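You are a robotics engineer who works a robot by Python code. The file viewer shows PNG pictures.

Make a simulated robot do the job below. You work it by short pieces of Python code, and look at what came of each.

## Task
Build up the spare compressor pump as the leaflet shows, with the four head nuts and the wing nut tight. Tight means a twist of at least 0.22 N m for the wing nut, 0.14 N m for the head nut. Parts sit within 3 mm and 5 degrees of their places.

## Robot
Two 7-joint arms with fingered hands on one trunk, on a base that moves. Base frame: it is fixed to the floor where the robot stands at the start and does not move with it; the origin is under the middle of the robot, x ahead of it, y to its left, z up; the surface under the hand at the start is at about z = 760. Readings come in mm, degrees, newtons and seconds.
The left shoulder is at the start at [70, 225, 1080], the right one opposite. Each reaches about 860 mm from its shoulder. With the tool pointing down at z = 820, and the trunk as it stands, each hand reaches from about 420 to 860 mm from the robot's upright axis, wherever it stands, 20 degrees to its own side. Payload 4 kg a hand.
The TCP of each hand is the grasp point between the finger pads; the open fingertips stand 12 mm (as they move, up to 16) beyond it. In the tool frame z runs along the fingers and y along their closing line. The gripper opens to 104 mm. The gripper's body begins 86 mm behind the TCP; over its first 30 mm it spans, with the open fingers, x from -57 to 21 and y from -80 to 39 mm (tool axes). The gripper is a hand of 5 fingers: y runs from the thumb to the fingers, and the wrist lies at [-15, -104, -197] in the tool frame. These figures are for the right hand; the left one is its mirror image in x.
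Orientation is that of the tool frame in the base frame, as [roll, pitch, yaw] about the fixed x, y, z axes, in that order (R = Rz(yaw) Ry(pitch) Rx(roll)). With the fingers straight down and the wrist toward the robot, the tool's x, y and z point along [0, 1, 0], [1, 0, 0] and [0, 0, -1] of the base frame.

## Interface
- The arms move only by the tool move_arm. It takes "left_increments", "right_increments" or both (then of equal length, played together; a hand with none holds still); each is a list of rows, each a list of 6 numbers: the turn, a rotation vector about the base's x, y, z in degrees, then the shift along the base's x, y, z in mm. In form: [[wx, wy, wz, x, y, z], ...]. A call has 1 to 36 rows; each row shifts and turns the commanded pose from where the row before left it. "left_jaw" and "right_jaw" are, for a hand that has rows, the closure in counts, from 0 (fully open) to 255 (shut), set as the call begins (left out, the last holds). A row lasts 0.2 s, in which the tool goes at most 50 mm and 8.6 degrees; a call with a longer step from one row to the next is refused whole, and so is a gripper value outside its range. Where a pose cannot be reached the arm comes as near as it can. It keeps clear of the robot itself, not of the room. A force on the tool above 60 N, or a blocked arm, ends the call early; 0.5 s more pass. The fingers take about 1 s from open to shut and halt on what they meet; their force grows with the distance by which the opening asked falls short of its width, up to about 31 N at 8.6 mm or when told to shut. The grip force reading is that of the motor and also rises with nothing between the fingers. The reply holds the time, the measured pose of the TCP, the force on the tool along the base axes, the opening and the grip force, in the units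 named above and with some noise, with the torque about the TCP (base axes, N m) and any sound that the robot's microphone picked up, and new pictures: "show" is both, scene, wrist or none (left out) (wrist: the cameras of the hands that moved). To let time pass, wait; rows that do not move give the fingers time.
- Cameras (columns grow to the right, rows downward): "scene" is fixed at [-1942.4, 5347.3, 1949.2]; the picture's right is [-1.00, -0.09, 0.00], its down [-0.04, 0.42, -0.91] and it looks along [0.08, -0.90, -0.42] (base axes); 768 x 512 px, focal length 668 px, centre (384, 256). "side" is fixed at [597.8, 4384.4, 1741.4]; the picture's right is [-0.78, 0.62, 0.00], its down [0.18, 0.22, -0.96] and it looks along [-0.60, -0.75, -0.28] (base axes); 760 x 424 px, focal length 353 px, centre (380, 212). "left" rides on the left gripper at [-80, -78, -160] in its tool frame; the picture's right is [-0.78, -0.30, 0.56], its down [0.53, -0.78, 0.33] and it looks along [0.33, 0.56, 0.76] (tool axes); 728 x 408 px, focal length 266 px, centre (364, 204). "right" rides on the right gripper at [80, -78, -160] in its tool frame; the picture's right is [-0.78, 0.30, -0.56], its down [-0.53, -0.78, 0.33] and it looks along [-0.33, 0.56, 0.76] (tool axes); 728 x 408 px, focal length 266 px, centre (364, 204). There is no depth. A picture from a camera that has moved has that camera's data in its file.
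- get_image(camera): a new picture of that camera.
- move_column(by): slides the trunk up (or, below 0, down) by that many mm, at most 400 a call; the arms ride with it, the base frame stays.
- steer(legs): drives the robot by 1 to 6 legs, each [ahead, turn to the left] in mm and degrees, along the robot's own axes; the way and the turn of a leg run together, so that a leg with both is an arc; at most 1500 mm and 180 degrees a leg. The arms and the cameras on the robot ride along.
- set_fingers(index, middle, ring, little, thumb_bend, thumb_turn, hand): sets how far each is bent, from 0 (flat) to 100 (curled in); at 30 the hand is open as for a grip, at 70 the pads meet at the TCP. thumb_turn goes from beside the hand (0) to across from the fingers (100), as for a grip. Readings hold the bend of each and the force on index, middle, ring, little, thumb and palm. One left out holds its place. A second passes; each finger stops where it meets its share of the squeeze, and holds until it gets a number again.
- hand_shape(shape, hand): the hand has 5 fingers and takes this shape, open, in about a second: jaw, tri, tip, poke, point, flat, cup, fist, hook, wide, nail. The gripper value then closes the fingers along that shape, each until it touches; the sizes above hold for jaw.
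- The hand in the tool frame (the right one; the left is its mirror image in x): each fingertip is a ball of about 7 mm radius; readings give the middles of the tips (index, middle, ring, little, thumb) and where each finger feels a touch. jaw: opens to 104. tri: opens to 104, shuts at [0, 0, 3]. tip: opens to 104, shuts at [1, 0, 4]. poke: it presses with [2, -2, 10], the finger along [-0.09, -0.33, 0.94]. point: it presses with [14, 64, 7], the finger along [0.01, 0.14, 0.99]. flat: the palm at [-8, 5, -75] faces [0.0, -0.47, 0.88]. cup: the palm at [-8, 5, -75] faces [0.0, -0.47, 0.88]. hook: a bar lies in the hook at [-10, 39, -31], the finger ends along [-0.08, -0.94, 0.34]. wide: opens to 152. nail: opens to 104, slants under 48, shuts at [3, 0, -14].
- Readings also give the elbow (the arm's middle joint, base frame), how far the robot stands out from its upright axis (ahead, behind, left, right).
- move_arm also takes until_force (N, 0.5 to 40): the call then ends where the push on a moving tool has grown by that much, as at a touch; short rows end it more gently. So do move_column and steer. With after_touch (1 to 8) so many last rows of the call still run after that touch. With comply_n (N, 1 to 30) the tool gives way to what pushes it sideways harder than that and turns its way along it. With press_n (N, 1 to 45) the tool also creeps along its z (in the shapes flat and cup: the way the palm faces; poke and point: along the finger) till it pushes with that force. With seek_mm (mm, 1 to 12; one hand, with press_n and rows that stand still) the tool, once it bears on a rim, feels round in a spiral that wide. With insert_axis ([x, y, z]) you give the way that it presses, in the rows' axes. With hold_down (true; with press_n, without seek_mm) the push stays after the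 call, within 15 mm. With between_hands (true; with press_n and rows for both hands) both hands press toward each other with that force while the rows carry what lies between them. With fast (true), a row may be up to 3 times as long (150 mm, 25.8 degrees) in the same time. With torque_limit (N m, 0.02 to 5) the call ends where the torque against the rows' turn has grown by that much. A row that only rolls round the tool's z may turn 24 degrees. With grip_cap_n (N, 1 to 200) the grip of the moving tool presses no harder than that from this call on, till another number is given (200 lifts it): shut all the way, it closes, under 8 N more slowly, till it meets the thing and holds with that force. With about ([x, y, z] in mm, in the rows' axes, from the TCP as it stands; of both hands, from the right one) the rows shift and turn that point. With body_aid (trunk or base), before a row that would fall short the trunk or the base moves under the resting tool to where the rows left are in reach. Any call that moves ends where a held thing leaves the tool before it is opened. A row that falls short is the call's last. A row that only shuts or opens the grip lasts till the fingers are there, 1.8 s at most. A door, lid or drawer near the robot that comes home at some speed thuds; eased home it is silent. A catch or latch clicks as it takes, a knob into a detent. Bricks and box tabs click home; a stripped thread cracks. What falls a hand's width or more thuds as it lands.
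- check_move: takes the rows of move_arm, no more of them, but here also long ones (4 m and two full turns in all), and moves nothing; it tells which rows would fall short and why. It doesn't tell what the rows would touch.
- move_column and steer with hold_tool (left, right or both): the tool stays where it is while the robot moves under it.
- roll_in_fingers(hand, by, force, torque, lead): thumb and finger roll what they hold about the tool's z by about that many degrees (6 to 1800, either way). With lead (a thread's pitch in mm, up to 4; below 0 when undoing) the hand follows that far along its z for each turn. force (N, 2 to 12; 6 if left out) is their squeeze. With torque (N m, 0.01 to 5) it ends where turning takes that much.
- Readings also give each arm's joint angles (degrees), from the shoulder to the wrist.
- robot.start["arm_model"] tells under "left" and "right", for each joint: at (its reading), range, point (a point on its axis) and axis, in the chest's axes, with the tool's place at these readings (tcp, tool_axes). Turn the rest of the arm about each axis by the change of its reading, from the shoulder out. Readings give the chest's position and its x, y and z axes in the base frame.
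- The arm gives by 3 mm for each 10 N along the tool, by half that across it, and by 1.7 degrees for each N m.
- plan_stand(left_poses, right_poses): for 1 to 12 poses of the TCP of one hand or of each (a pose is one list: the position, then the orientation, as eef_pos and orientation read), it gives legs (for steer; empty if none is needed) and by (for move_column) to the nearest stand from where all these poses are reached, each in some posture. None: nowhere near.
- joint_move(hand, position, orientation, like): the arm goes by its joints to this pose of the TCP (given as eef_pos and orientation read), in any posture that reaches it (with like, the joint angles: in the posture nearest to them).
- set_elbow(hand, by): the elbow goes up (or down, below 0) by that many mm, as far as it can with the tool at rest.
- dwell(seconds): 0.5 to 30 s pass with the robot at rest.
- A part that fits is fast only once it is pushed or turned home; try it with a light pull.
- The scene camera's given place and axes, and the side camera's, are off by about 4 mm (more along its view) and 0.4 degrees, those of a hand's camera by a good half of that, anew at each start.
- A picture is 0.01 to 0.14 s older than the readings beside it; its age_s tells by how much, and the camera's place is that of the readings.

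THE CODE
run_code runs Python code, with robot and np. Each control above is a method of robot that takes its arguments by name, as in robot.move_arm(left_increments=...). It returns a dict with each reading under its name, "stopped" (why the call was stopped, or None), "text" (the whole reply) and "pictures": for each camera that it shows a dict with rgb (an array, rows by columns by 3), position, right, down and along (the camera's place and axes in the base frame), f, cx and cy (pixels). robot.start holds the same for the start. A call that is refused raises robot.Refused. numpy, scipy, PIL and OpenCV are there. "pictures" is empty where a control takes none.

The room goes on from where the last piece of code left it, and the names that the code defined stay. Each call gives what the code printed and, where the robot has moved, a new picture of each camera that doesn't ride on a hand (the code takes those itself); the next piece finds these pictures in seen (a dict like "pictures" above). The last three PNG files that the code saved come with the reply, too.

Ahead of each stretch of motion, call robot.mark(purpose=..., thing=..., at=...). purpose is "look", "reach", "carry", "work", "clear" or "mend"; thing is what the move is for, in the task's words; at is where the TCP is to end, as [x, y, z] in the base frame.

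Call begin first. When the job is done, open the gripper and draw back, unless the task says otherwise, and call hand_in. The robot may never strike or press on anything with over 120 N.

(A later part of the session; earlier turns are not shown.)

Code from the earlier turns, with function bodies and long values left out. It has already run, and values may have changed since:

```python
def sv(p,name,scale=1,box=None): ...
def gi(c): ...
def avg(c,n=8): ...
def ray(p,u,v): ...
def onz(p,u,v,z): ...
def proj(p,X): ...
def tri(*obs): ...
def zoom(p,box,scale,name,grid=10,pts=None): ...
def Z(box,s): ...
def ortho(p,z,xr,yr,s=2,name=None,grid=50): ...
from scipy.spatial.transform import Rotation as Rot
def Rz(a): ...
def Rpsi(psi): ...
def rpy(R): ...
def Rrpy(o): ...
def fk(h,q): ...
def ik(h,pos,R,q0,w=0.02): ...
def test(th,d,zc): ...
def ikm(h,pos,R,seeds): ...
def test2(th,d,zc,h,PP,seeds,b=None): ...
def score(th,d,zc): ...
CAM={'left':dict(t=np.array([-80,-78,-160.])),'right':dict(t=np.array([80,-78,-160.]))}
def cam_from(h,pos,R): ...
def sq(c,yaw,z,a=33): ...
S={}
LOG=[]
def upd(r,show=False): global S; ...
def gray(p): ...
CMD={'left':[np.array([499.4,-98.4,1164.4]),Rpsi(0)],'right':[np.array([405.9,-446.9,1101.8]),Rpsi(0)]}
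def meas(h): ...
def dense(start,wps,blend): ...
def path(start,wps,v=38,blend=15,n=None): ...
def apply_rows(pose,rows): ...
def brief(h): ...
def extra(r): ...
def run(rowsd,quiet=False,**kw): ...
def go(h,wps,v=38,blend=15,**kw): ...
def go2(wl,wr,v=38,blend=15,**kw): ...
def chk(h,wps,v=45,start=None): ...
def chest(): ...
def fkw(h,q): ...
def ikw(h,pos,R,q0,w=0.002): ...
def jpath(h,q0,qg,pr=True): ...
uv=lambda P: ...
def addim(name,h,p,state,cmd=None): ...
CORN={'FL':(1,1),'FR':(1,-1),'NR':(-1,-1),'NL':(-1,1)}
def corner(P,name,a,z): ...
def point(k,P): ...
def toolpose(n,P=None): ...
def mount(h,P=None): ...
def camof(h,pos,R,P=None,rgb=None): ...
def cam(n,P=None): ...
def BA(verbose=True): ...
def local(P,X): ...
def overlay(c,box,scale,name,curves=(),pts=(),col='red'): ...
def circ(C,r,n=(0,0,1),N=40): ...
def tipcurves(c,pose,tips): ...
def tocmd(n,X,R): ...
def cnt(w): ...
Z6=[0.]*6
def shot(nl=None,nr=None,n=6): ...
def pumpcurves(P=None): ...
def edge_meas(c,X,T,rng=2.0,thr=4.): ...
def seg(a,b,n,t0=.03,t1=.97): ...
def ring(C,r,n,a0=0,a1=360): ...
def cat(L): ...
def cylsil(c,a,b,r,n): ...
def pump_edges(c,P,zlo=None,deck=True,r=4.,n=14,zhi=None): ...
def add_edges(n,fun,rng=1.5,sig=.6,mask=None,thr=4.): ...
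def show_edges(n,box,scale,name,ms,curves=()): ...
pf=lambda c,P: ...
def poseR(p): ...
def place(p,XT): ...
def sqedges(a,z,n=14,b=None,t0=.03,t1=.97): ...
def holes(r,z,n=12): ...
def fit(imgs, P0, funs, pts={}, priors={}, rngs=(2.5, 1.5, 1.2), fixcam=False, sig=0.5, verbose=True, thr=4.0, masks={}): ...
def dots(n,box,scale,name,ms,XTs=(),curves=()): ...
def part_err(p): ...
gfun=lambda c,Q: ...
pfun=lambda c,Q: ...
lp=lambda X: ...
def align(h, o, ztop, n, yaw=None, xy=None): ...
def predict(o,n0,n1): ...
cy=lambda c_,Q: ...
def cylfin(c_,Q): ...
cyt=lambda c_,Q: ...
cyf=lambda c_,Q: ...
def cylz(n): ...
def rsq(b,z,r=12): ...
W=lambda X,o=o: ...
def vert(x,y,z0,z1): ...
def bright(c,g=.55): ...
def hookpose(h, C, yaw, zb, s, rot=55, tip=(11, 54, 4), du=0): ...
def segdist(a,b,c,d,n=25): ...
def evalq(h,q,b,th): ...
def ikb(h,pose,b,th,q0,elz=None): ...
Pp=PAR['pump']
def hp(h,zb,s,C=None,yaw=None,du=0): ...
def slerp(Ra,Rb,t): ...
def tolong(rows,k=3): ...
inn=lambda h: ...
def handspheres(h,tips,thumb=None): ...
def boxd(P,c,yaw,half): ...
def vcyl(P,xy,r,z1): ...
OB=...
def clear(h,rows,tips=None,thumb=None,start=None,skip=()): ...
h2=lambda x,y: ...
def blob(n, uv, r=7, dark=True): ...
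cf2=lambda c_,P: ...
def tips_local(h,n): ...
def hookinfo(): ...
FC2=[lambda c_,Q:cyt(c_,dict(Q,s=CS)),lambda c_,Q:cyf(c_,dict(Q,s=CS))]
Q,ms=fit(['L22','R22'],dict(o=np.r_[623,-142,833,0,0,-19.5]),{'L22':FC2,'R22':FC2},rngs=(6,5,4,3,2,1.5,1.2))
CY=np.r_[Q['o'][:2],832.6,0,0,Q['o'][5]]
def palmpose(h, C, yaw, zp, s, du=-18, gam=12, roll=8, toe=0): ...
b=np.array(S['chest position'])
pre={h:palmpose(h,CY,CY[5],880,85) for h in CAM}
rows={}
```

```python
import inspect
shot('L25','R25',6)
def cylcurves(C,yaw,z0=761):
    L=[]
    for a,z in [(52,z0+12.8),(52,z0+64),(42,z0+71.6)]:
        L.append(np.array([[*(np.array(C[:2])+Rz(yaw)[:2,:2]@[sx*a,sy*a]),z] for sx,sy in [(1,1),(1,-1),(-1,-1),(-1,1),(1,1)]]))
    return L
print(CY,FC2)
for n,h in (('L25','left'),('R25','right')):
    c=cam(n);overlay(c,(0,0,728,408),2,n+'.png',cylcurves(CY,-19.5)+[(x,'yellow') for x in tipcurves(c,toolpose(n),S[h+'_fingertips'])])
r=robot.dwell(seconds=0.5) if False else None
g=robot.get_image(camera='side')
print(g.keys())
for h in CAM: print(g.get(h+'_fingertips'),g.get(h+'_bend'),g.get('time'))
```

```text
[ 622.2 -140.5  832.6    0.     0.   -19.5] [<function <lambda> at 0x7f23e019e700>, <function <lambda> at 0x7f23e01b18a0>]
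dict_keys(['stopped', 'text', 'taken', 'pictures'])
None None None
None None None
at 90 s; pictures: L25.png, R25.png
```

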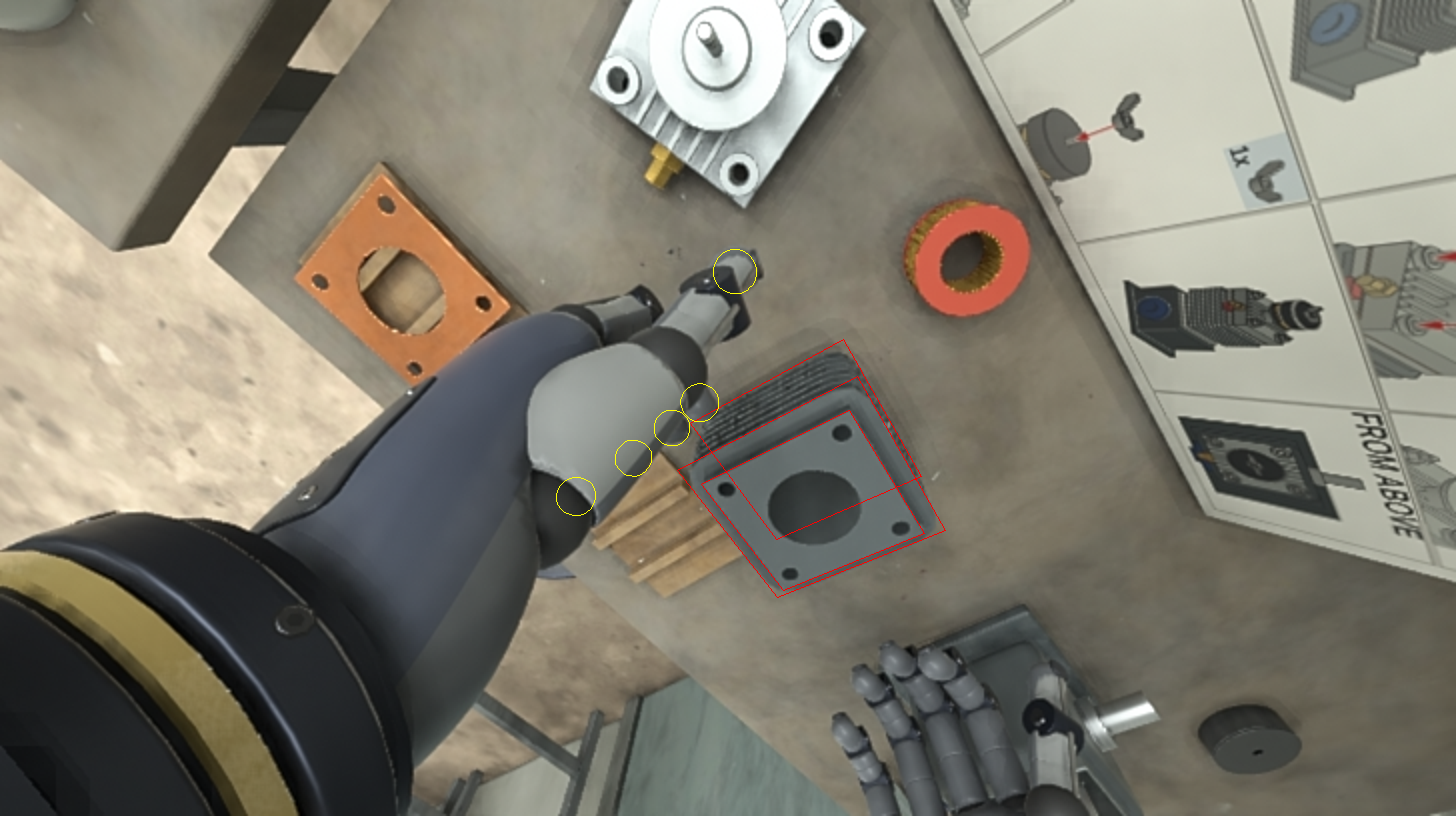

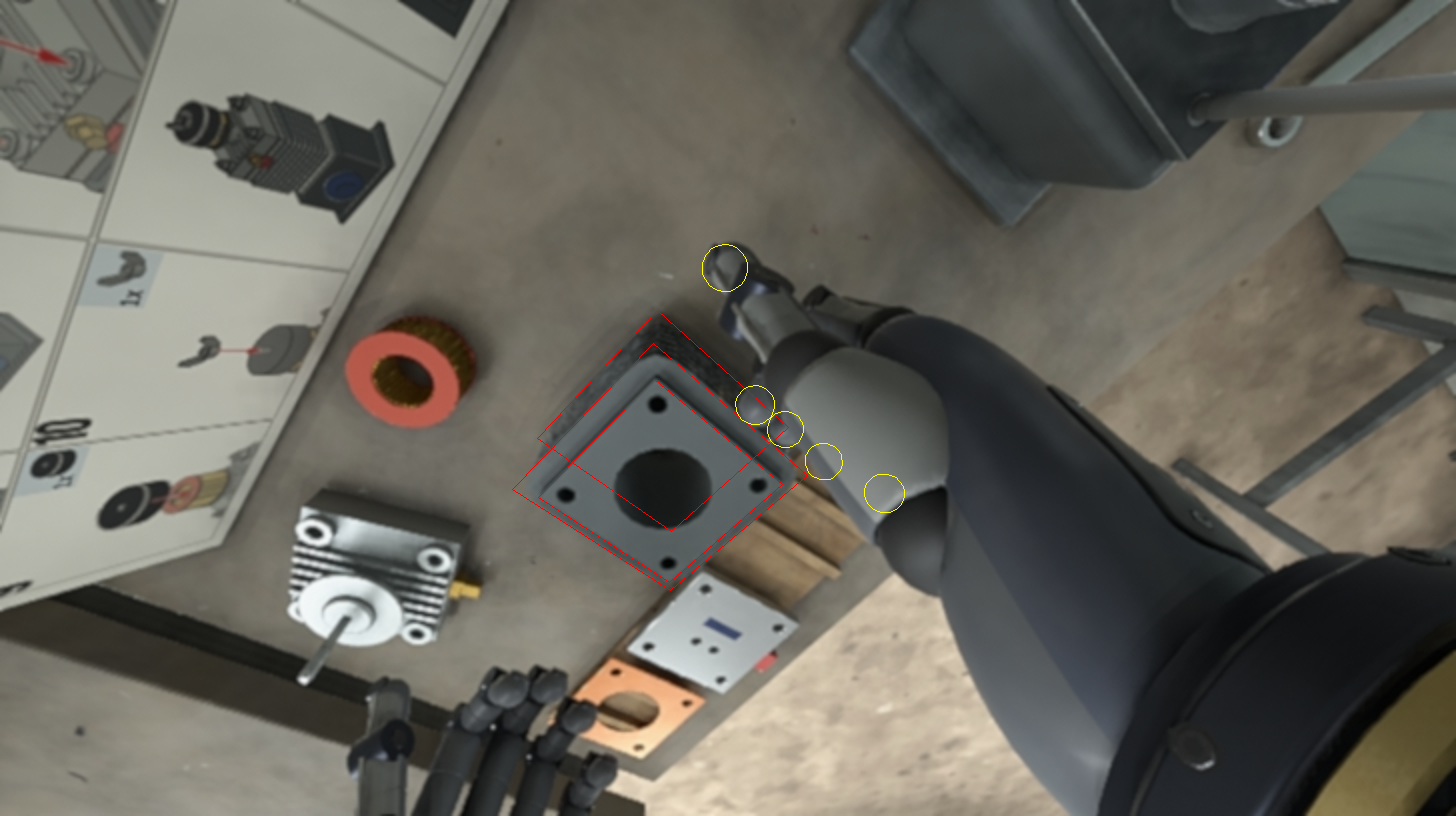

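```python
for l in LOG[-16:]:
    print(l['time'],l.get('stopped'),[ (k,v) for k,v in l.items() if k not in robot.start and k not in('stopped',) and 'touch' not in k])
    for h in CAM: print('   ',h,l[h+'_shape'] if h+'_shape' in l else '',l[h+'_eef_pos'],l[h+'_orientation'],l[h+'_contact_force'],l[h+'_finger forces'],l[h+'_fingertips'][1])
cl,cr=cam('L25'),cam('R25')
overlay(cl,(380,290,600,408),6,'a.png',[(x,'yellow') for x in tipcurves(cl,toolpose('R25'),S['right_fingertips'])])
overlay(cr,(140,300,360,408),6,'b.png',[(x,'yellow') for x in tipcurves(cr,toolpose('L25'),S['left_fingertips'])])
```

```text
62.7 None [('left_mean force', [0.4, 1.98, -0.42]), ('right_mean force', [-0.45, -2.68, -0.76]), ("left joints allow a turn about the tool's z of", [240.0, -360.0]), ("right joints allow a turn about the tool's z of", [10.0, -90.0])]
    left fingers [635.2, -106.9, 814.7] [-125.1, -0.1, 167.0] [0.3, 3.1, -0.4] [0.4, 0.7, 1.6, 0.1, 0.0, 0.1] [10.6, 52.4, 4.1]
    right fingers [622.3, -163.6, 817.0] [-125.7, 0.2, -13.6] [-0.8, -3.1, -1.0] [0.6, 2.7, 0.5, 0.0, 0.0, 0.0] [-11.2, 51.7, 3.3]
64.2 None [('left_mean force', [0.95, 6.11, -3.99]), ('right_mean force', [-2.66, -6.86, -1.18]), ("left joints allow a turn about the tool's z of", [240.0, -360.0]), ("right joints allow a turn about the tool's z of", [10.0, -90.0])]
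    left fingers [634.9, -109.1, 814.4] [-125.5, -0.4, 166.8] [0.4, 7.9, -4.7] [3.9, 2.0, 3.0, 0.0, 0.0, 0.0] [10.2, 51.6, 5.0]
    right fingers [622.3, -164.4, 813.2] [-126.2, 0.3, -13.5] [-4.0, -8.0, -4.2] [4.0, 2.7, 3.5, 0.1, 0.0, 0.1] [-11.2, 50.5, 5.1]
65.5 None [('left_mean force', [1.03, 4.46, -4.43]), ('right_mean force', [-2.73, -5.35, 0.86])]
    left fingers [634.1, -109.6, 814.4] [-125.4, -0.4, 167.1] [0.0, 7.0, -5.0] [5.4, 3.2, 0.1, 0.0, 0.0, 0.1] [5.2, 51.9, 6.4]
    right fingers [622.2, -162.4, 815.2] [-126.3, 0.1, -13.5] [-4.5, -7.2, 1.6] [7.0, 4.4, 4.8, 0.0, 0.0, 0.1] [-10.4, 51.8, 3.7]
67.0 None [('left_mean force', [1.24, 3.61, -5.79]), ('right_mean force', [-2.03, -3.93, 3.41])]
    left fingers [634.9, -110.0, 813.8] [-125.1, -0.2, 166.9] [2.6, 2.4, -7.5] [4.3, 3.5, 1.3, 0.0, 0.0, 0.0] [10.9, 51.4, 6.2]
    right fingers [623.6, -159.8, 816.4] [-126.1, 0.2, -13.6] [-2.4, -3.7, 4.9] [7.5, 3.3, 1.1, 0.0, 0.0, 0.1] [-9.8, 56.0, 3.3]
68.4 None [('left_mean force', [1.33, 6.35, -6.47]), ('right_mean force', [-4.11, -7.56, 2.22]), ("left joints allow a turn about the tool's z of", [240.0, -360.0]), ("right joints allow a turn about the tool's z of", [10.0, -90.0])]
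    left fingers [633.7, -115.8, 814.1] [-125.2, -0.1, 166.8] [2.8, 5.0, -6.2] [7.5, 1.5, 2.4, 0.1, 0.1, 0.0] [14.4, 53.3, 3.7]
    right fingers [624.9, -161.5, 816.7] [-126.4, 0.1, -13.7] [-2.6, -7.2, 1.9] [13.4, 7.7, 1.8, 0.0, 0.0, 0.1] [-12.3, 55.9, 4.3]
70.4 None [('left_mean force', [1.65, 5.33, -10.09]), ('right_mean force', [-2.29, -5.38, -11.57]), ("left joints allow a turn about the tool's z of", [240.0, -360.0]), ("right joints allow a turn about the tool's z of", [10.0, -90.0])]
    left fingers [635.2, -112.7, 824.1] [-125.2, -0.6, 167.0] [1.7, 6.7, -9.0] [10.0, 1.8, 0.2, 0.0, 0.0, 0.0] [11.8, 55.0, 5.3]
    right fingers [626.0, -159.1, 822.9] [-125.7, 0.3, -13.6] [-1.6, -5.3, -11.3] [0.0, 9.8, 2.2, 0.0, 0.0, 0.1] [-4.2, 52.7, 4.1]
75.2 None [('left_mean force', [2.54, 9.1, -1.37]), ('right_mean force', [-4.2, -8.45, -8.25])]
    left fingers [635.6, -111.4, 826.6] [-125.6, -0.3, 167.0] [1.7, 9.8, -0.1] [1.8, 7.4, 0.1, 0.1, 0.1, 0.1] [7.2, 54.6, 1.5]
    right fingers [624.8, -160.1, 824.2] [-126.3, 0.2, -13.7] [-3.5, -8.3, -7.1] [2.3, 12.5, 5.5, 0.0, 0.0, 0.0] [-7.4, 50.5, 3.6]
77.0 None [('left_mean force', [2.62, 8.17, -1.31]), ('right_mean force', [-2.42, -8.55, -9.85])]
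    left fingers [637.8, -112.4, 827.6] [-125.7, 0.1, 166.9] [4.8, 6.5, -1.5] [1.1, 8.1, 0.0, 0.0, 0.0, 0.0] [15.3, 52.9, 5.1]
    right fingers [624.9, -159.5, 824.2] [-126.0, 0.1, -13.3] [-4.3, -7.9, -11.3] [0.0, 9.1, 6.0, 0.0, 0.1, 0.1] [-17.6, 55.7, 3.5]
79.2 None [('left_mean force', [0.2, -0.12, -0.14]), ('right_mean force', [-0.65, -7.09, 7.98]), ("left joints allow a turn about the tool's z of", [240.0, -360.0]), ("right joints allow a turn about the tool's z of", [10.0, -90.0])]
    left fingers [634.7, -109.8, 829.7] [-124.9, 0.0, 167.0] [0.2, -0.2, -0.3] [0.1, 0.0, 0.0, 0.0, 0.0, 0.1] [10.8, 52.8, 3.7]
    right fingers [624.0, -163.5, 820.1] [-127.0, -0.7, -13.6] [0.0, -6.3, 7.7] [18.4, 8.2, 2.2, 0.0, 0.0, 0.1] [-14.5, 50.1, 4.0]
80.7 None [('left_mean force', [-0.17, -0.03, 0.2]), ('right_mean force', [-0.16, -4.67, 10.11])]
    left fingers [634.5, -109.5, 830.1] [-124.9, 0.0, 167.0] [-0.5, 0.8, 0.8] [0.1, 0.0, 0.0, 0.1, 0.0, 0.1] [10.8, 52.8, 3.7]
    right fingers [623.7, -160.3, 821.3] [-126.6, -0.5, -13.5] [-0.4, -4.0, 9.8] [10.7, 0.7, 0.1, 0.0, 0.0, 0.0] [-15.1, 64.1, 0.9]
83.1 None [("left joints allow a turn about the tool's z of", [100.0, -270.0]), ("right joints allow a turn about the tool's z of", [20.0, -90.0])]
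    left fingers [642.8, -78.5, 900.2] [-124.9, -0.1, 167.0] [0.1, 0.5, -0.4] [0.0, 0.1, 0.0, 0.0, 0.1, 0.1] [10.8, 52.8, 3.7]
    right fingers [615.5, -185.4, 899.6] [-125.4, 0.2, -13.5] [-0.6, 0.5, -0.4] [0.1, 0.0, 0.0, 0.1, 0.0, 0.0] [-11.1, 62.7, 3.4]
84.7 None []
    left fist [642.6, -78.7, 900.4] [-124.8, -0.1, 167.0] [-0.5, -0.3, -0.1] [0.1, 0.0, 0.0, 0.1, 0.0, 0.0] [10.4, -7.3, -52.8]
    right fingers [615.5, -185.3, 899.8] [-125.4, 0.2, -13.4] [0.2, -0.7, -0.6] [0.0, 0.0, 0.1, 0.0, 0.1, 0.0] [-11.1, 62.7, 3.4]
86.3 None []
    left fist [642.6, -78.7, 900.3] [-124.8, -0.1, 167.0] [0.8, 0.1, -0.3] [0.1, 0.1, 0.0, 0.0, 0.0, 0.1] [9.8, -6.6, -56.9]
    right fist [615.5, -185.3, 899.8] [-125.4, 0.2, -13.5] [0.0, 1.5, -0.5] [0.1, 0.0, 0.0, 0.0, 0.1, 0.1] [-10.7, -6.7, -54.0]
86.8 None [('left_mean force', [-0.1, -0.01, 0.02]), ('right_mean force', [-0.25, -0.22, 0.06])]
    left fist [642.7, -78.7, 900.3] [-124.8, -0.1, 167.0] [0.3, -0.1, 0.4] [0.0, 0.0, 0.0, 0.0, 0.0, 0.0] [9.8, -6.6, -56.9]
    right fist [615.5, -185.3, 899.8] [-125.4, 0.2, -13.4] [0.3, 0.1, 0.2] [0.1, 0.0, 0.0, 0.0, 0.0, 0.0] [-10.7, -8.5, -57.0]
88.4 None []
    left hook [642.7, -78.7, 900.4] [-124.8, -0.1, 167.0] [-0.7, 0.6, -0.2] [0.1, 0.0, 0.0, 0.0, 0.1, 0.0] [9.6, 38.4, -8.5]
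    right fist [615.5, -185.3, 899.8] [-125.4, 0.2, -13.4] [-0.7, -0.2, 0.7] [0.1, 0.1, 0.0, 0.0, 0.0, 0.0] [-10.7, -8.5, -57.0]
90.0 None []
    left hook [642.7, -78.7, 900.3] [-124.8, -0.1, 167.0] [0.0, -0.3, 0.0] [0.0, 0.0, 0.0, 0.0, 0.0, 0.0] [10.5, 36.4, -10.1]
    right hook [615.6, -185.4, 899.8] [-125.4, 0.2, -13.5] [1.0, -0.8, 0.4] [0.0, 0.0, 0.0, 0.0, 0.1, 0.0] [-11.4, 39.8, -7.3]
at 90 s; pictures: a.png, b.png
```

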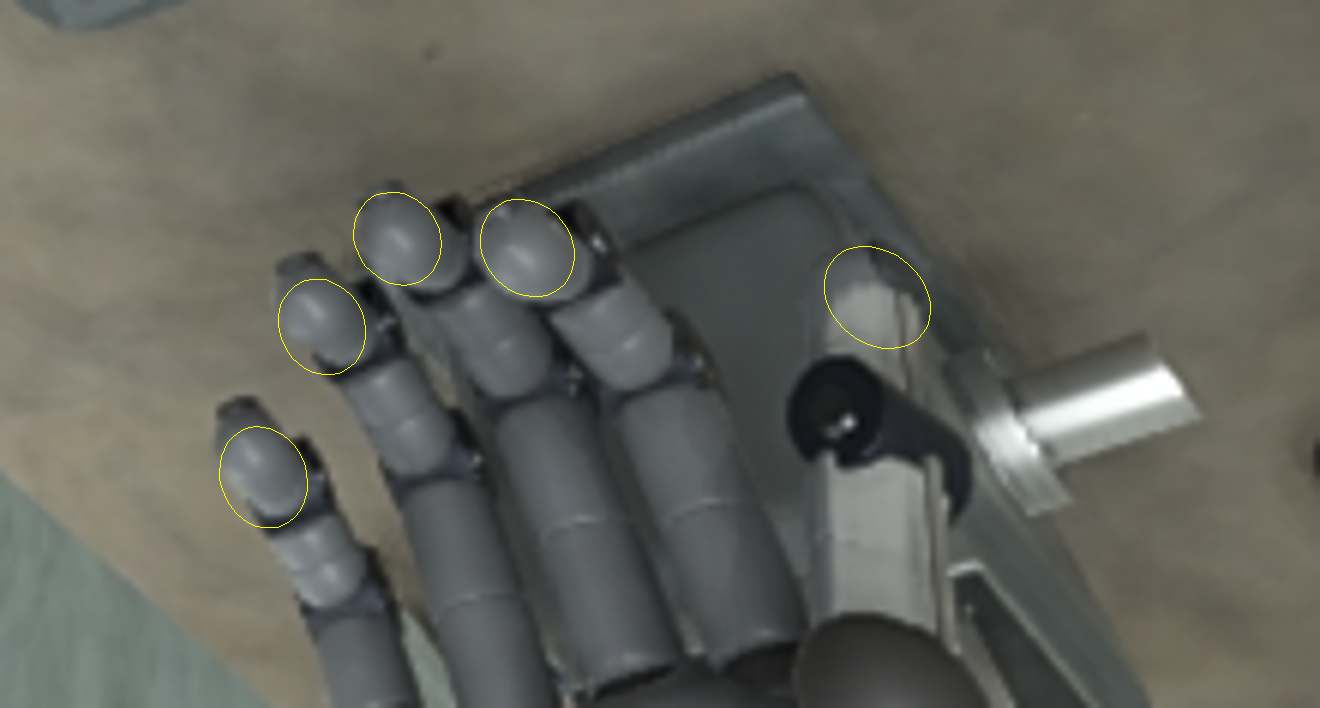

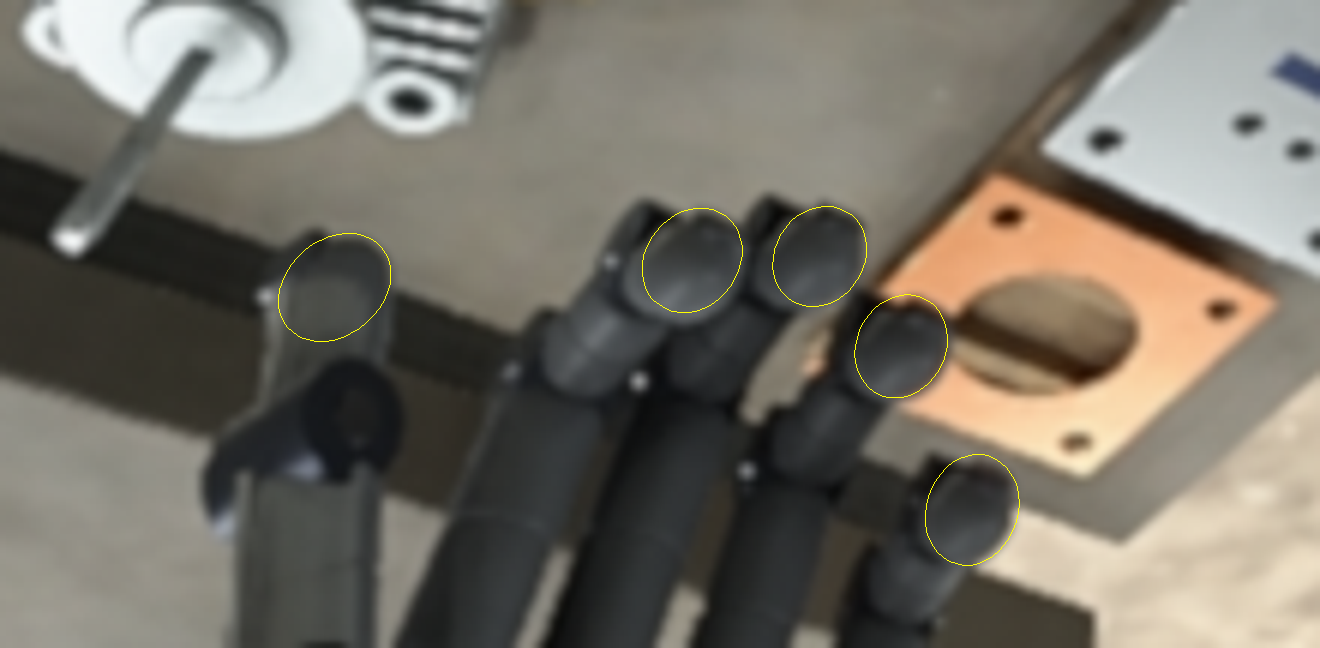

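```python
TIPH=(10.5,36.4,-10.1)
YW=-19.5
w={h:hookpose(h,CY,YW,810,66,55,(-10.5,36.4,-10.1)) for h in CAM}
for h in CAM:
    print(h,w[h][0],rpy(w[h][1]))
    t=np.array(S[h+'_fingertips']);X=w[h][0]+t@w[h][1].T
    print(np.round((X-[CY[0],CY[1],0])@Rz(YW),1))
    rows=path(CMD[h],[w[h]],25)
    clear(h,rows);chk(h,[w[h]])
print(list(OB.keys()))
```

```text
left [ 624.6 -102.2  834. ] [-125.     0.   160.5]
[[ -2.7  69.4 815.6]
 [-21.   66.  810. ]
 [-38.1  67.5 817.9]
 [-57.1  73.3 834.1]
 [ 38.1  99.  817.3]]
left {'table': (41, 4, [10, 36, -10]), 'cyl': (6, 4, [10, 36, -10]), 'head': (29, 3, [-49, 49, -41]), 'filter': (65, 4, [-49, 49, -41]), 'rack': (50, 4, [28, 31, -16])}
every row is in reach
left fingertips at the last pose, as now bent (base frame): [[642.0, -72.0, 816.0], [624.0, -69.0, 810.0], [607.0, -62.0, 818.0], [591.0, -50.0, 834.0], [690.0, -58.0, 818.0]]
right [ 600.  -171.7  834. ] [-125.     0.   -19.5]
[[  -2.3  -69.1  813.6]
 [ -21.9  -65.7  805.6]
 [ -38.7  -66.6  814.5]
 [ -57.4  -74.7  829. ]
 [  37.7 -101.   818.5]]
right {'studs': (64, 4, [-15, -104, -197]), 'table': (36, 4, [-11, 40, -7]), 'cyl': (6, 4, [-11, 40, -7]), 'rack': (39, 4, [-28, 33, -13])}
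every row is in reach
right fingertips at the last pose, as now bent (base frame): [[596.0, -205.0, 814.0], [579.0, -196.0, 806.0], [563.0, -191.0, 815.0], [542.0, -191.0, 829.0], [623.0, -248.0, 818.0]]
['studs', 'crank', 'table', 'cyl', 'head', 'filter', 'rack', 'leaflet']
at 90 s; pictures: scene, side
```

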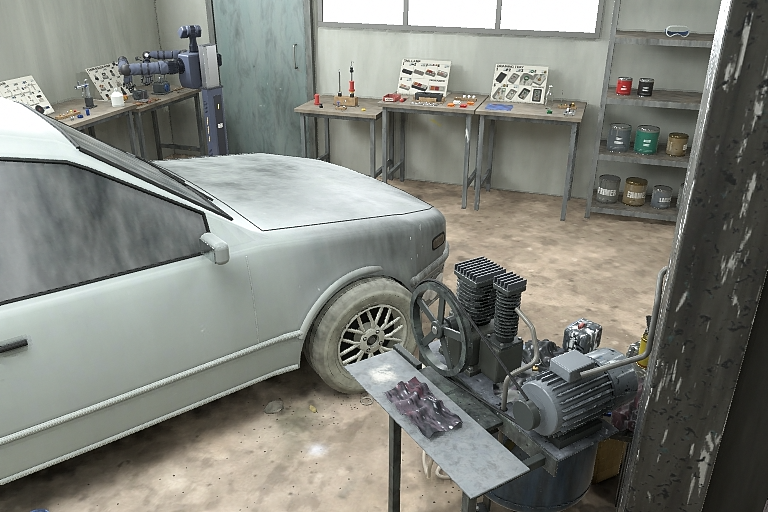

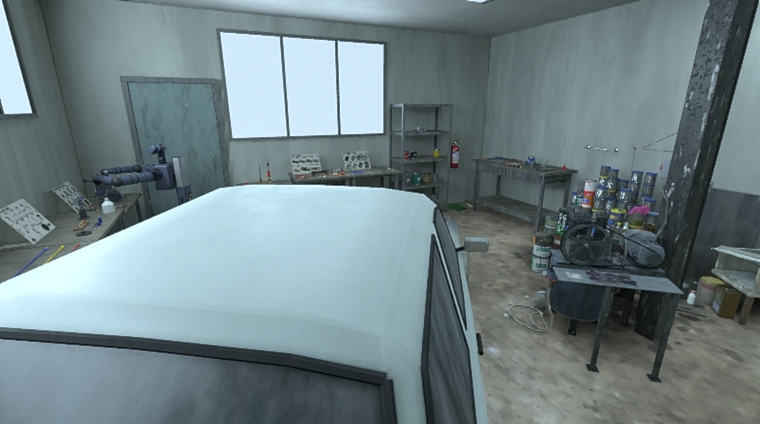

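```python
w={h:hookpose(h,CY,YW,809,66,55,TIPH) for h in CAM}
for h in CAM:
    t=np.array(S[h+'_fingertips']);X=w[h][0]+t@w[h][1].T
    print(h,w[h][0],np.round((X-[CY[0],CY[1],0])@Rz(YW),1).tolist())
    clear(h,path(CMD[h],[w[h]],25))
robot.mark(purpose='reach',thing='cylinder',at=[float(x) for x in w['right'][0]])
go2([w['left']],[w['right']],v=25)
for h in CAM:
    t=np.array(S[h+'_fingertips']);p_,R_=meas(h);X=p_+t@R_.T
    print(h,S[h+'_fingertips'],np.round((X-[CY[0],CY[1],0])@Rz(YW),1).tolist())
shot('L26','R26',4)
for n,h in (('L26','left'),('R26','right')):
    c=cam(n);overlay(c,(180,80,560,408),3,n+'.png',cylcurves(CY,-19.5)+[(x,'yellow') for hh,nn in(('left','L26'),('right','R26')) for x in tipcurves(c,toolpose(nn),S[hh+'_fingertips'])])
```

```text
left [ 644.4 -109.2  833. ] [[18.3, 69.4, 814.6], [-0.0, 66.0, 809.0], [-17.1, 67.5, 816.9], [-36.1, 73.3, 833.1], [59.1, 99.0, 816.3]]
left {'table': (39, 4, [10, 36, -10]), 'cyl': (6, 4, [10, 36, -10]), 'head': (29, 4, [-8, 52, -56]), 'filter': (47, 4, [-49, 49, -41]), 'rack': (62, 4, [47, 21, -30])}
right [ 619.8 -178.7  833. ] [[18.7, -69.1, 812.6], [-0.9, -65.7, 804.6], [-17.7, -66.6, 813.5], [-36.4, -74.7, 828.0], [58.7, -101.0, 817.5]]
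right {'studs': (64, 4, [-15, -104, -197]), 'table': (35, 4, [-11, 40, -7]), 'cyl': (6, 4, [-11, 40, -7]), 'rack': (52, 4, [-47, 26, -28])}
left t 91.4 pos [643.4, -107.8, 833.2] cmd [ 644.4 -109.2  833. ] rpy [-124.7, 0.1, 160.6] F [0.5, 0.4, 0.3] T [-0.02, 0.0, 0.0] 
  w 39.8 gf 0.0 [0.0, 0.0, 0.1, 0.1, 0.0, 0.1] q [81.5, 53.0, -86.2, 87.4, -81.8, 74.1, -47.3] el [512.1, 263.1, 1050.1] chest z 1081.4
right t 91.4 pos [620.5, -179.1, 832.5] cmd [ 619.8 -178.7  833. ] rpy [-125.4, 0.2, -19.6] F [0.1, 0.1, 0.6] T [0.01, -0.04, 0.03] 
  w 39.9 gf 0.1 [0.1, 0.0, 0.0, 0.0, 0.0, 0.0] q [86.8, -3.1, -94.4, 49.0, 104.1, -73.2, 129.3] el [279.4, -365.8, 1062.5] chest z 1081.4
  >> left joints allow a turn about the tool's z of: [90.0, -290.0] | right joints allow a turn about the tool's z of: [20.0, -170.0]
left [[-7.8, 33.8, -16.1], [10.5, 36.4, -10.1], [27.6, 30.8, -15.9], [46.6, 20.9, -29.9], [-48.6, 49.3, -41.3]] [[16.8, 70.3, 814.6], [-1.5, 66.9, 809.0], [-18.6, 68.4, 816.9], [-37.6, 74.2, 833.0], [57.6, 99.9, 816.3]]
right [[7.5, 33.3, -16.8], [-10.9, 37.3, -11.0], [-27.8, 31.7, -14.7], [-46.3, 20.9, -29.8], [49.5, 48.3, -41.7]] [[18.6, -70.0, 815.1], [0.2, -67.6, 808.5], [-16.7, -67.3, 815.3], [-35.1, -73.3, 832.9], [60.6, -99.1, 817.1]]
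at 91 s; pictures: scene, side, L26.png, R26.png
```

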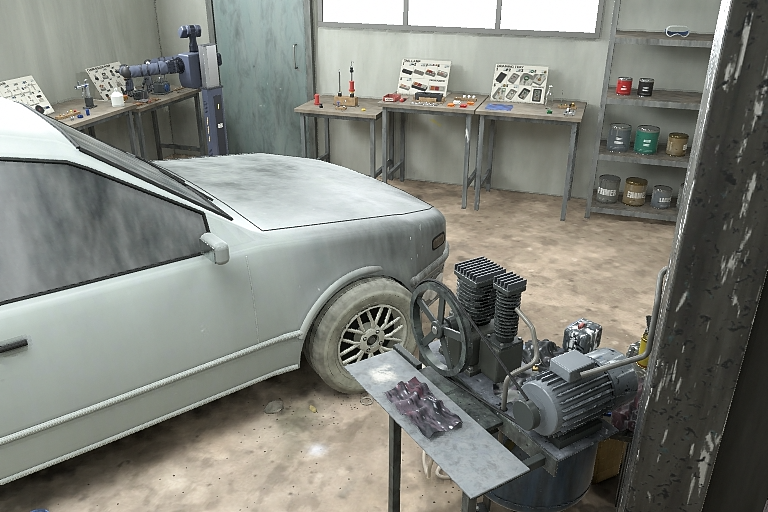

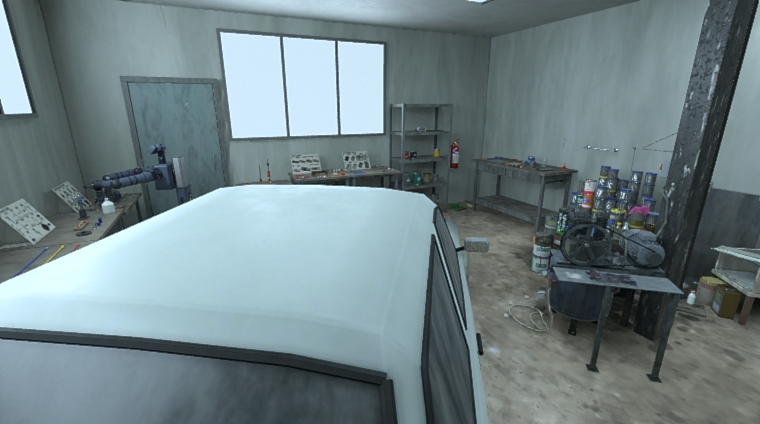

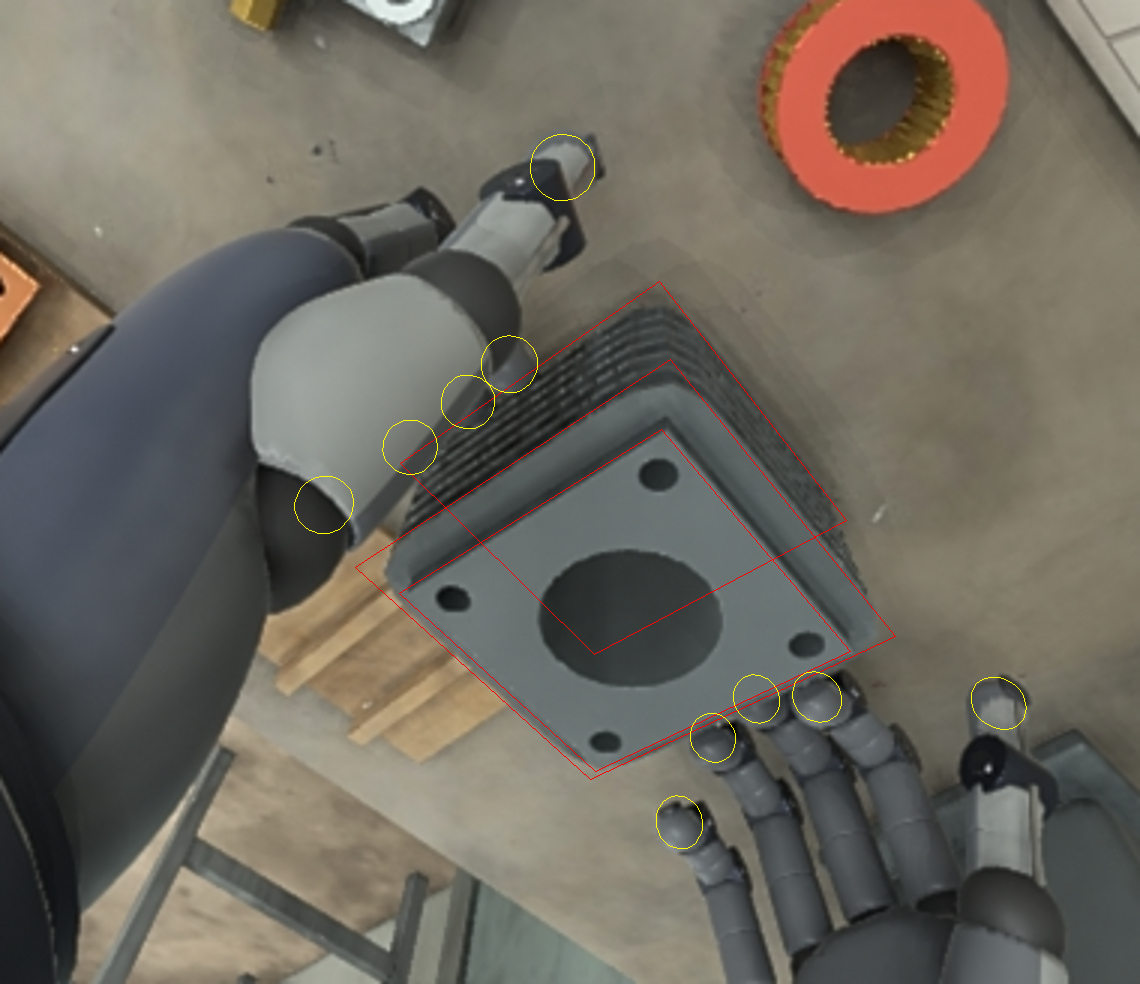

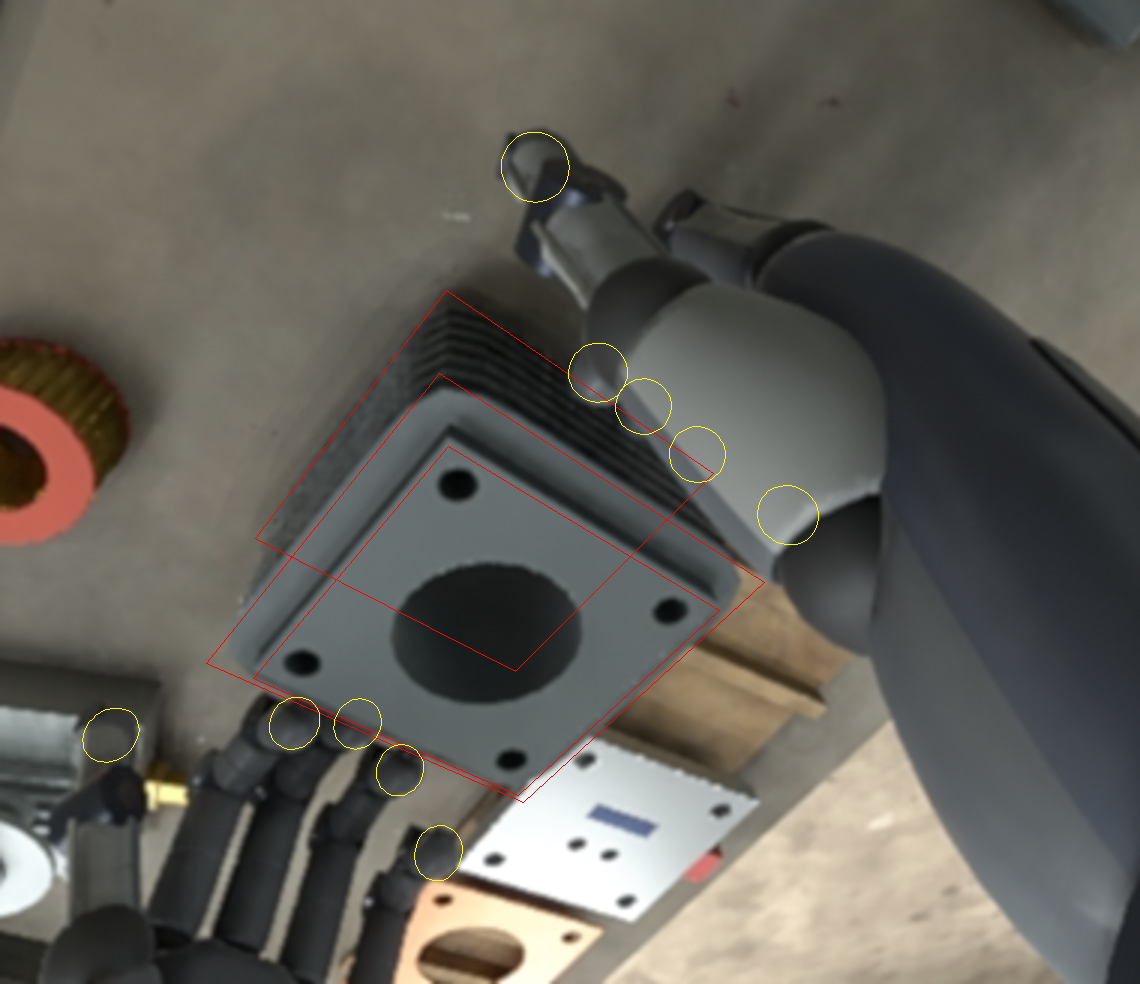

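```python
def cinfo(C=None,yaw=None):
    C=CY if C is None else C;Ry_=Rz(YW if yaw is None else yaw)
    for h in CAM:
        p_,R_=meas(h);F_=S.get(h+'_mean force',S[h+'_contact_force'])
        t=np.array(S[h+'_fingertips'][:4]);X=(p_+t@R_.T-[C[0],C[1],0])@Ry_
        print(h,'t',S['time'],'tcp',np.round((p_-[C[0],C[1],0])@Ry_,1).tolist(),S[h+'_orientation'],'F',np.round(np.array(F_)@Ry_,1).tolist(),'T',np.round(np.array(S[h+'_torque'])@Ry_,2).tolist(),S[h+'_finger forces'],'\n    tips',t.tolist(),'\n    cyl ',np.round(X,1).tolist())
        tc=S.get(h+'_touch')
        if tc: print('    touch',[None if c_ is None else np.round((np.array(c_)-tt)@R_.T@Ry_,1).tolist() for c_,tt in zip(tc[:4],t)],tc[4:])
mid=np.array([CY[0],CY[1],812.])
robot.mark(purpose='reach',thing='cylinder',at=[float(x) for x in CMD['right'][0]+Rz(YW)@[0,10,0]])
r=run({'left':[Z6]*6,'right':[Z6]*6},quiet=True,press_n=20,between_hands=True,about=[float(x) for x in mid-S['right_eef_pos']])
cinfo()
```

```text
>> left_mean force: [3.13, 10.04, 0.99] | left_touch: [-, [10.4, 35.1, -4.2], [31.9, 27.6, -9.2], -, -] | right_mean force: [-5.72, -11.38, 1.56] | right_touch: [[12.2, 28.6, -9.2], [-11.0, 34.7, -4.0], [-32.0, 29.1, -8.6], -, -] | left joints allow a turn about the tool's z of: [240.0, -300.0] | right joints allow a turn about the tool's z of: [20.0, -170.0]
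left t 93.1 tcp [8.9, 26.8, 833.4] [-126.2, 0.0, 160.5] F [-0.4, 10.5, 1.0] T [0.45, 0.03, -0.36] [0.0, 12.7, 6.6, 0.0, 0.1, 0.0] 
    tips [[-7.8, 33.8, -16.1], [10.4, 38.9, -11.5], [28.5, 31.8, -15.8], [46.6, 20.9, -29.9]] 
    cyl  [[16.7, 59.7, 815.6], [-1.5, 59.0, 808.8], [-19.6, 58.3, 817.1], [-37.7, 63.2, 834.2]]
    touch [None, [-0.0, -8.1, -1.2], [-3.4, -7.8, -0.5], None] [None]
right t 93.1 tcp [11.9, -28.2, 833.5] [-126.9, 0.4, -19.5] F [-1.6, -12.6, 1.6] T [-0.53, 0.07, 0.35] [0.4, 13.9, 7.7, 0.0, 0.0, 0.0] 
    tips [[8.1, 33.1, -16.0], [-10.1, 40.0, -11.3], [-28.5, 32.9, -15.0], [-46.3, 20.9, -29.8]] 
    cyl  [[19.8, -60.9, 816.6], [1.6, -61.3, 808.4], [-16.8, -60.0, 816.4], [-34.4, -64.6, 835.0]]
    touch [[4.1, 8.1, -0.5], [-0.9, 9.0, -0.1], [-3.5, 7.4, -0.8], None] [None]
at 93 s; pictures: scene, side
```

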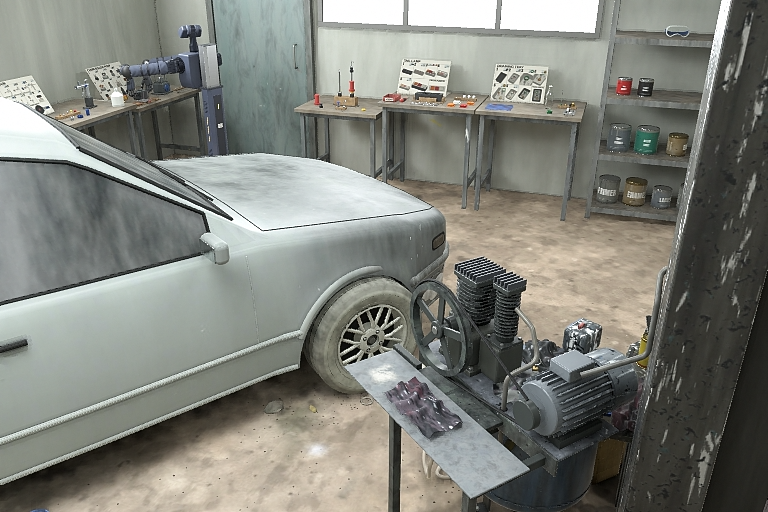

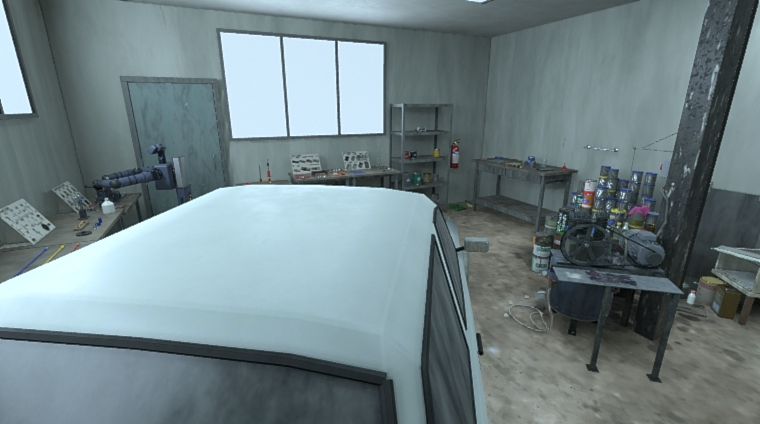

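```python
robot.mark(purpose='carry',thing='cylinder',at=[float(x) for x in np.array(S['right_eef_pos'])+[0,0,12]])
rows=[Z6]*4+[[0,0,0,0,0,2.]]*6+[Z6]*3
r=run({'left':rows,'right':rows},quiet=True,press_n=34,between_hands=True,about=[float(x) for x in mid-S['right_eef_pos']])
cinfo()
for h in CAM: print(h,S[h+'_contact_force'])
shot('L27','R27',1)
Q,ms=fit(['L27','R27'],{'o':CY+[0,0,6,0,0,0]},{'L27':FC2,'R27':FC2},rngs=(6,4,2.5,1.5)) if False else (None,None)
for n,h in (('L27','left'),('R27','right')):
    c=cam(n);overlay(c,(180,80,560,408),3,n+'.png',cylcurves(CY,-19.5)+[(x,'yellow') for hh,nn in(('left','L27'),('right','R27')) for x in tipcurves(c,toolpose(nn),S[hh+'_fingertips'])])
```

```text
>> left_mean force: [12.11, 32.14, -10.16] | left_touch: [-, [8.4, 35.0, -4.2], [31.6, 27.3, -10.0], -, -] | right_mean force: [-11.8, -31.87, -9.79] | right_touch: [-, [-12.0, 32.6, -6.0], [-34.0, 26.9, -10.3], -, -] | left joints allow a turn about the tool's z of: [240.0, -300.0] | right joints allow a turn about the tool's z of: [10.0, -180.0]
left t 96.2 tcp [13.2, 27.1, 836.0] [-127.3, -0.3, 160.5] F [0.7, 34.3, -10.2] T [0.49, -0.19, -0.58] [0.0, 23.0, 12.2, 0.1, 0.1, 0.0] 
    tips [[-7.9, 32.3, -17.3], [10.8, 38.9, -11.3], [28.2, 31.1, -16.7], [46.6, 20.9, -29.9]] 
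    cyl  [[21.0, 60.4, 820.7], [2.2, 59.7, 812.0], [-15.1, 59.2, 821.5], [-33.4, 63.6, 837.7]]
    touch [None, [2.4, -8.0, -1.2], [-3.4, -7.6, -1.0], None] [None]
right t 96.2 tcp [15.7, -25.8, 838.9] [-127.7, 0.1, -19.1] F [-0.5, -34.0, -9.8] T [-0.44, -0.18, 0.69] [0.0, 20.3, 14.6, 0.0, 0.0, 0.0] 
    tips [[8.1, 33.1, -16.0], [-9.5, 37.1, -12.2], [-28.9, 31.3, -16.2], [-46.3, 20.9, -29.8]] 
    cyl  [[24.0, -58.6, 822.5], [6.4, -58.2, 817.0], [-13.0, -58.0, 824.1], [-30.4, -62.5, 840.7]]
    touch [None, [-2.6, 7.6, -0.2], [-5.2, 7.3, -0.1], None] [None]
left [11.5, 33.1, -10.4]
right [-11.4, -33.5, -10.7]
(c, X, T, rng=2.0, thr=4.0)
at 96 s; pictures: scene, side, L27.png, R27.png
```

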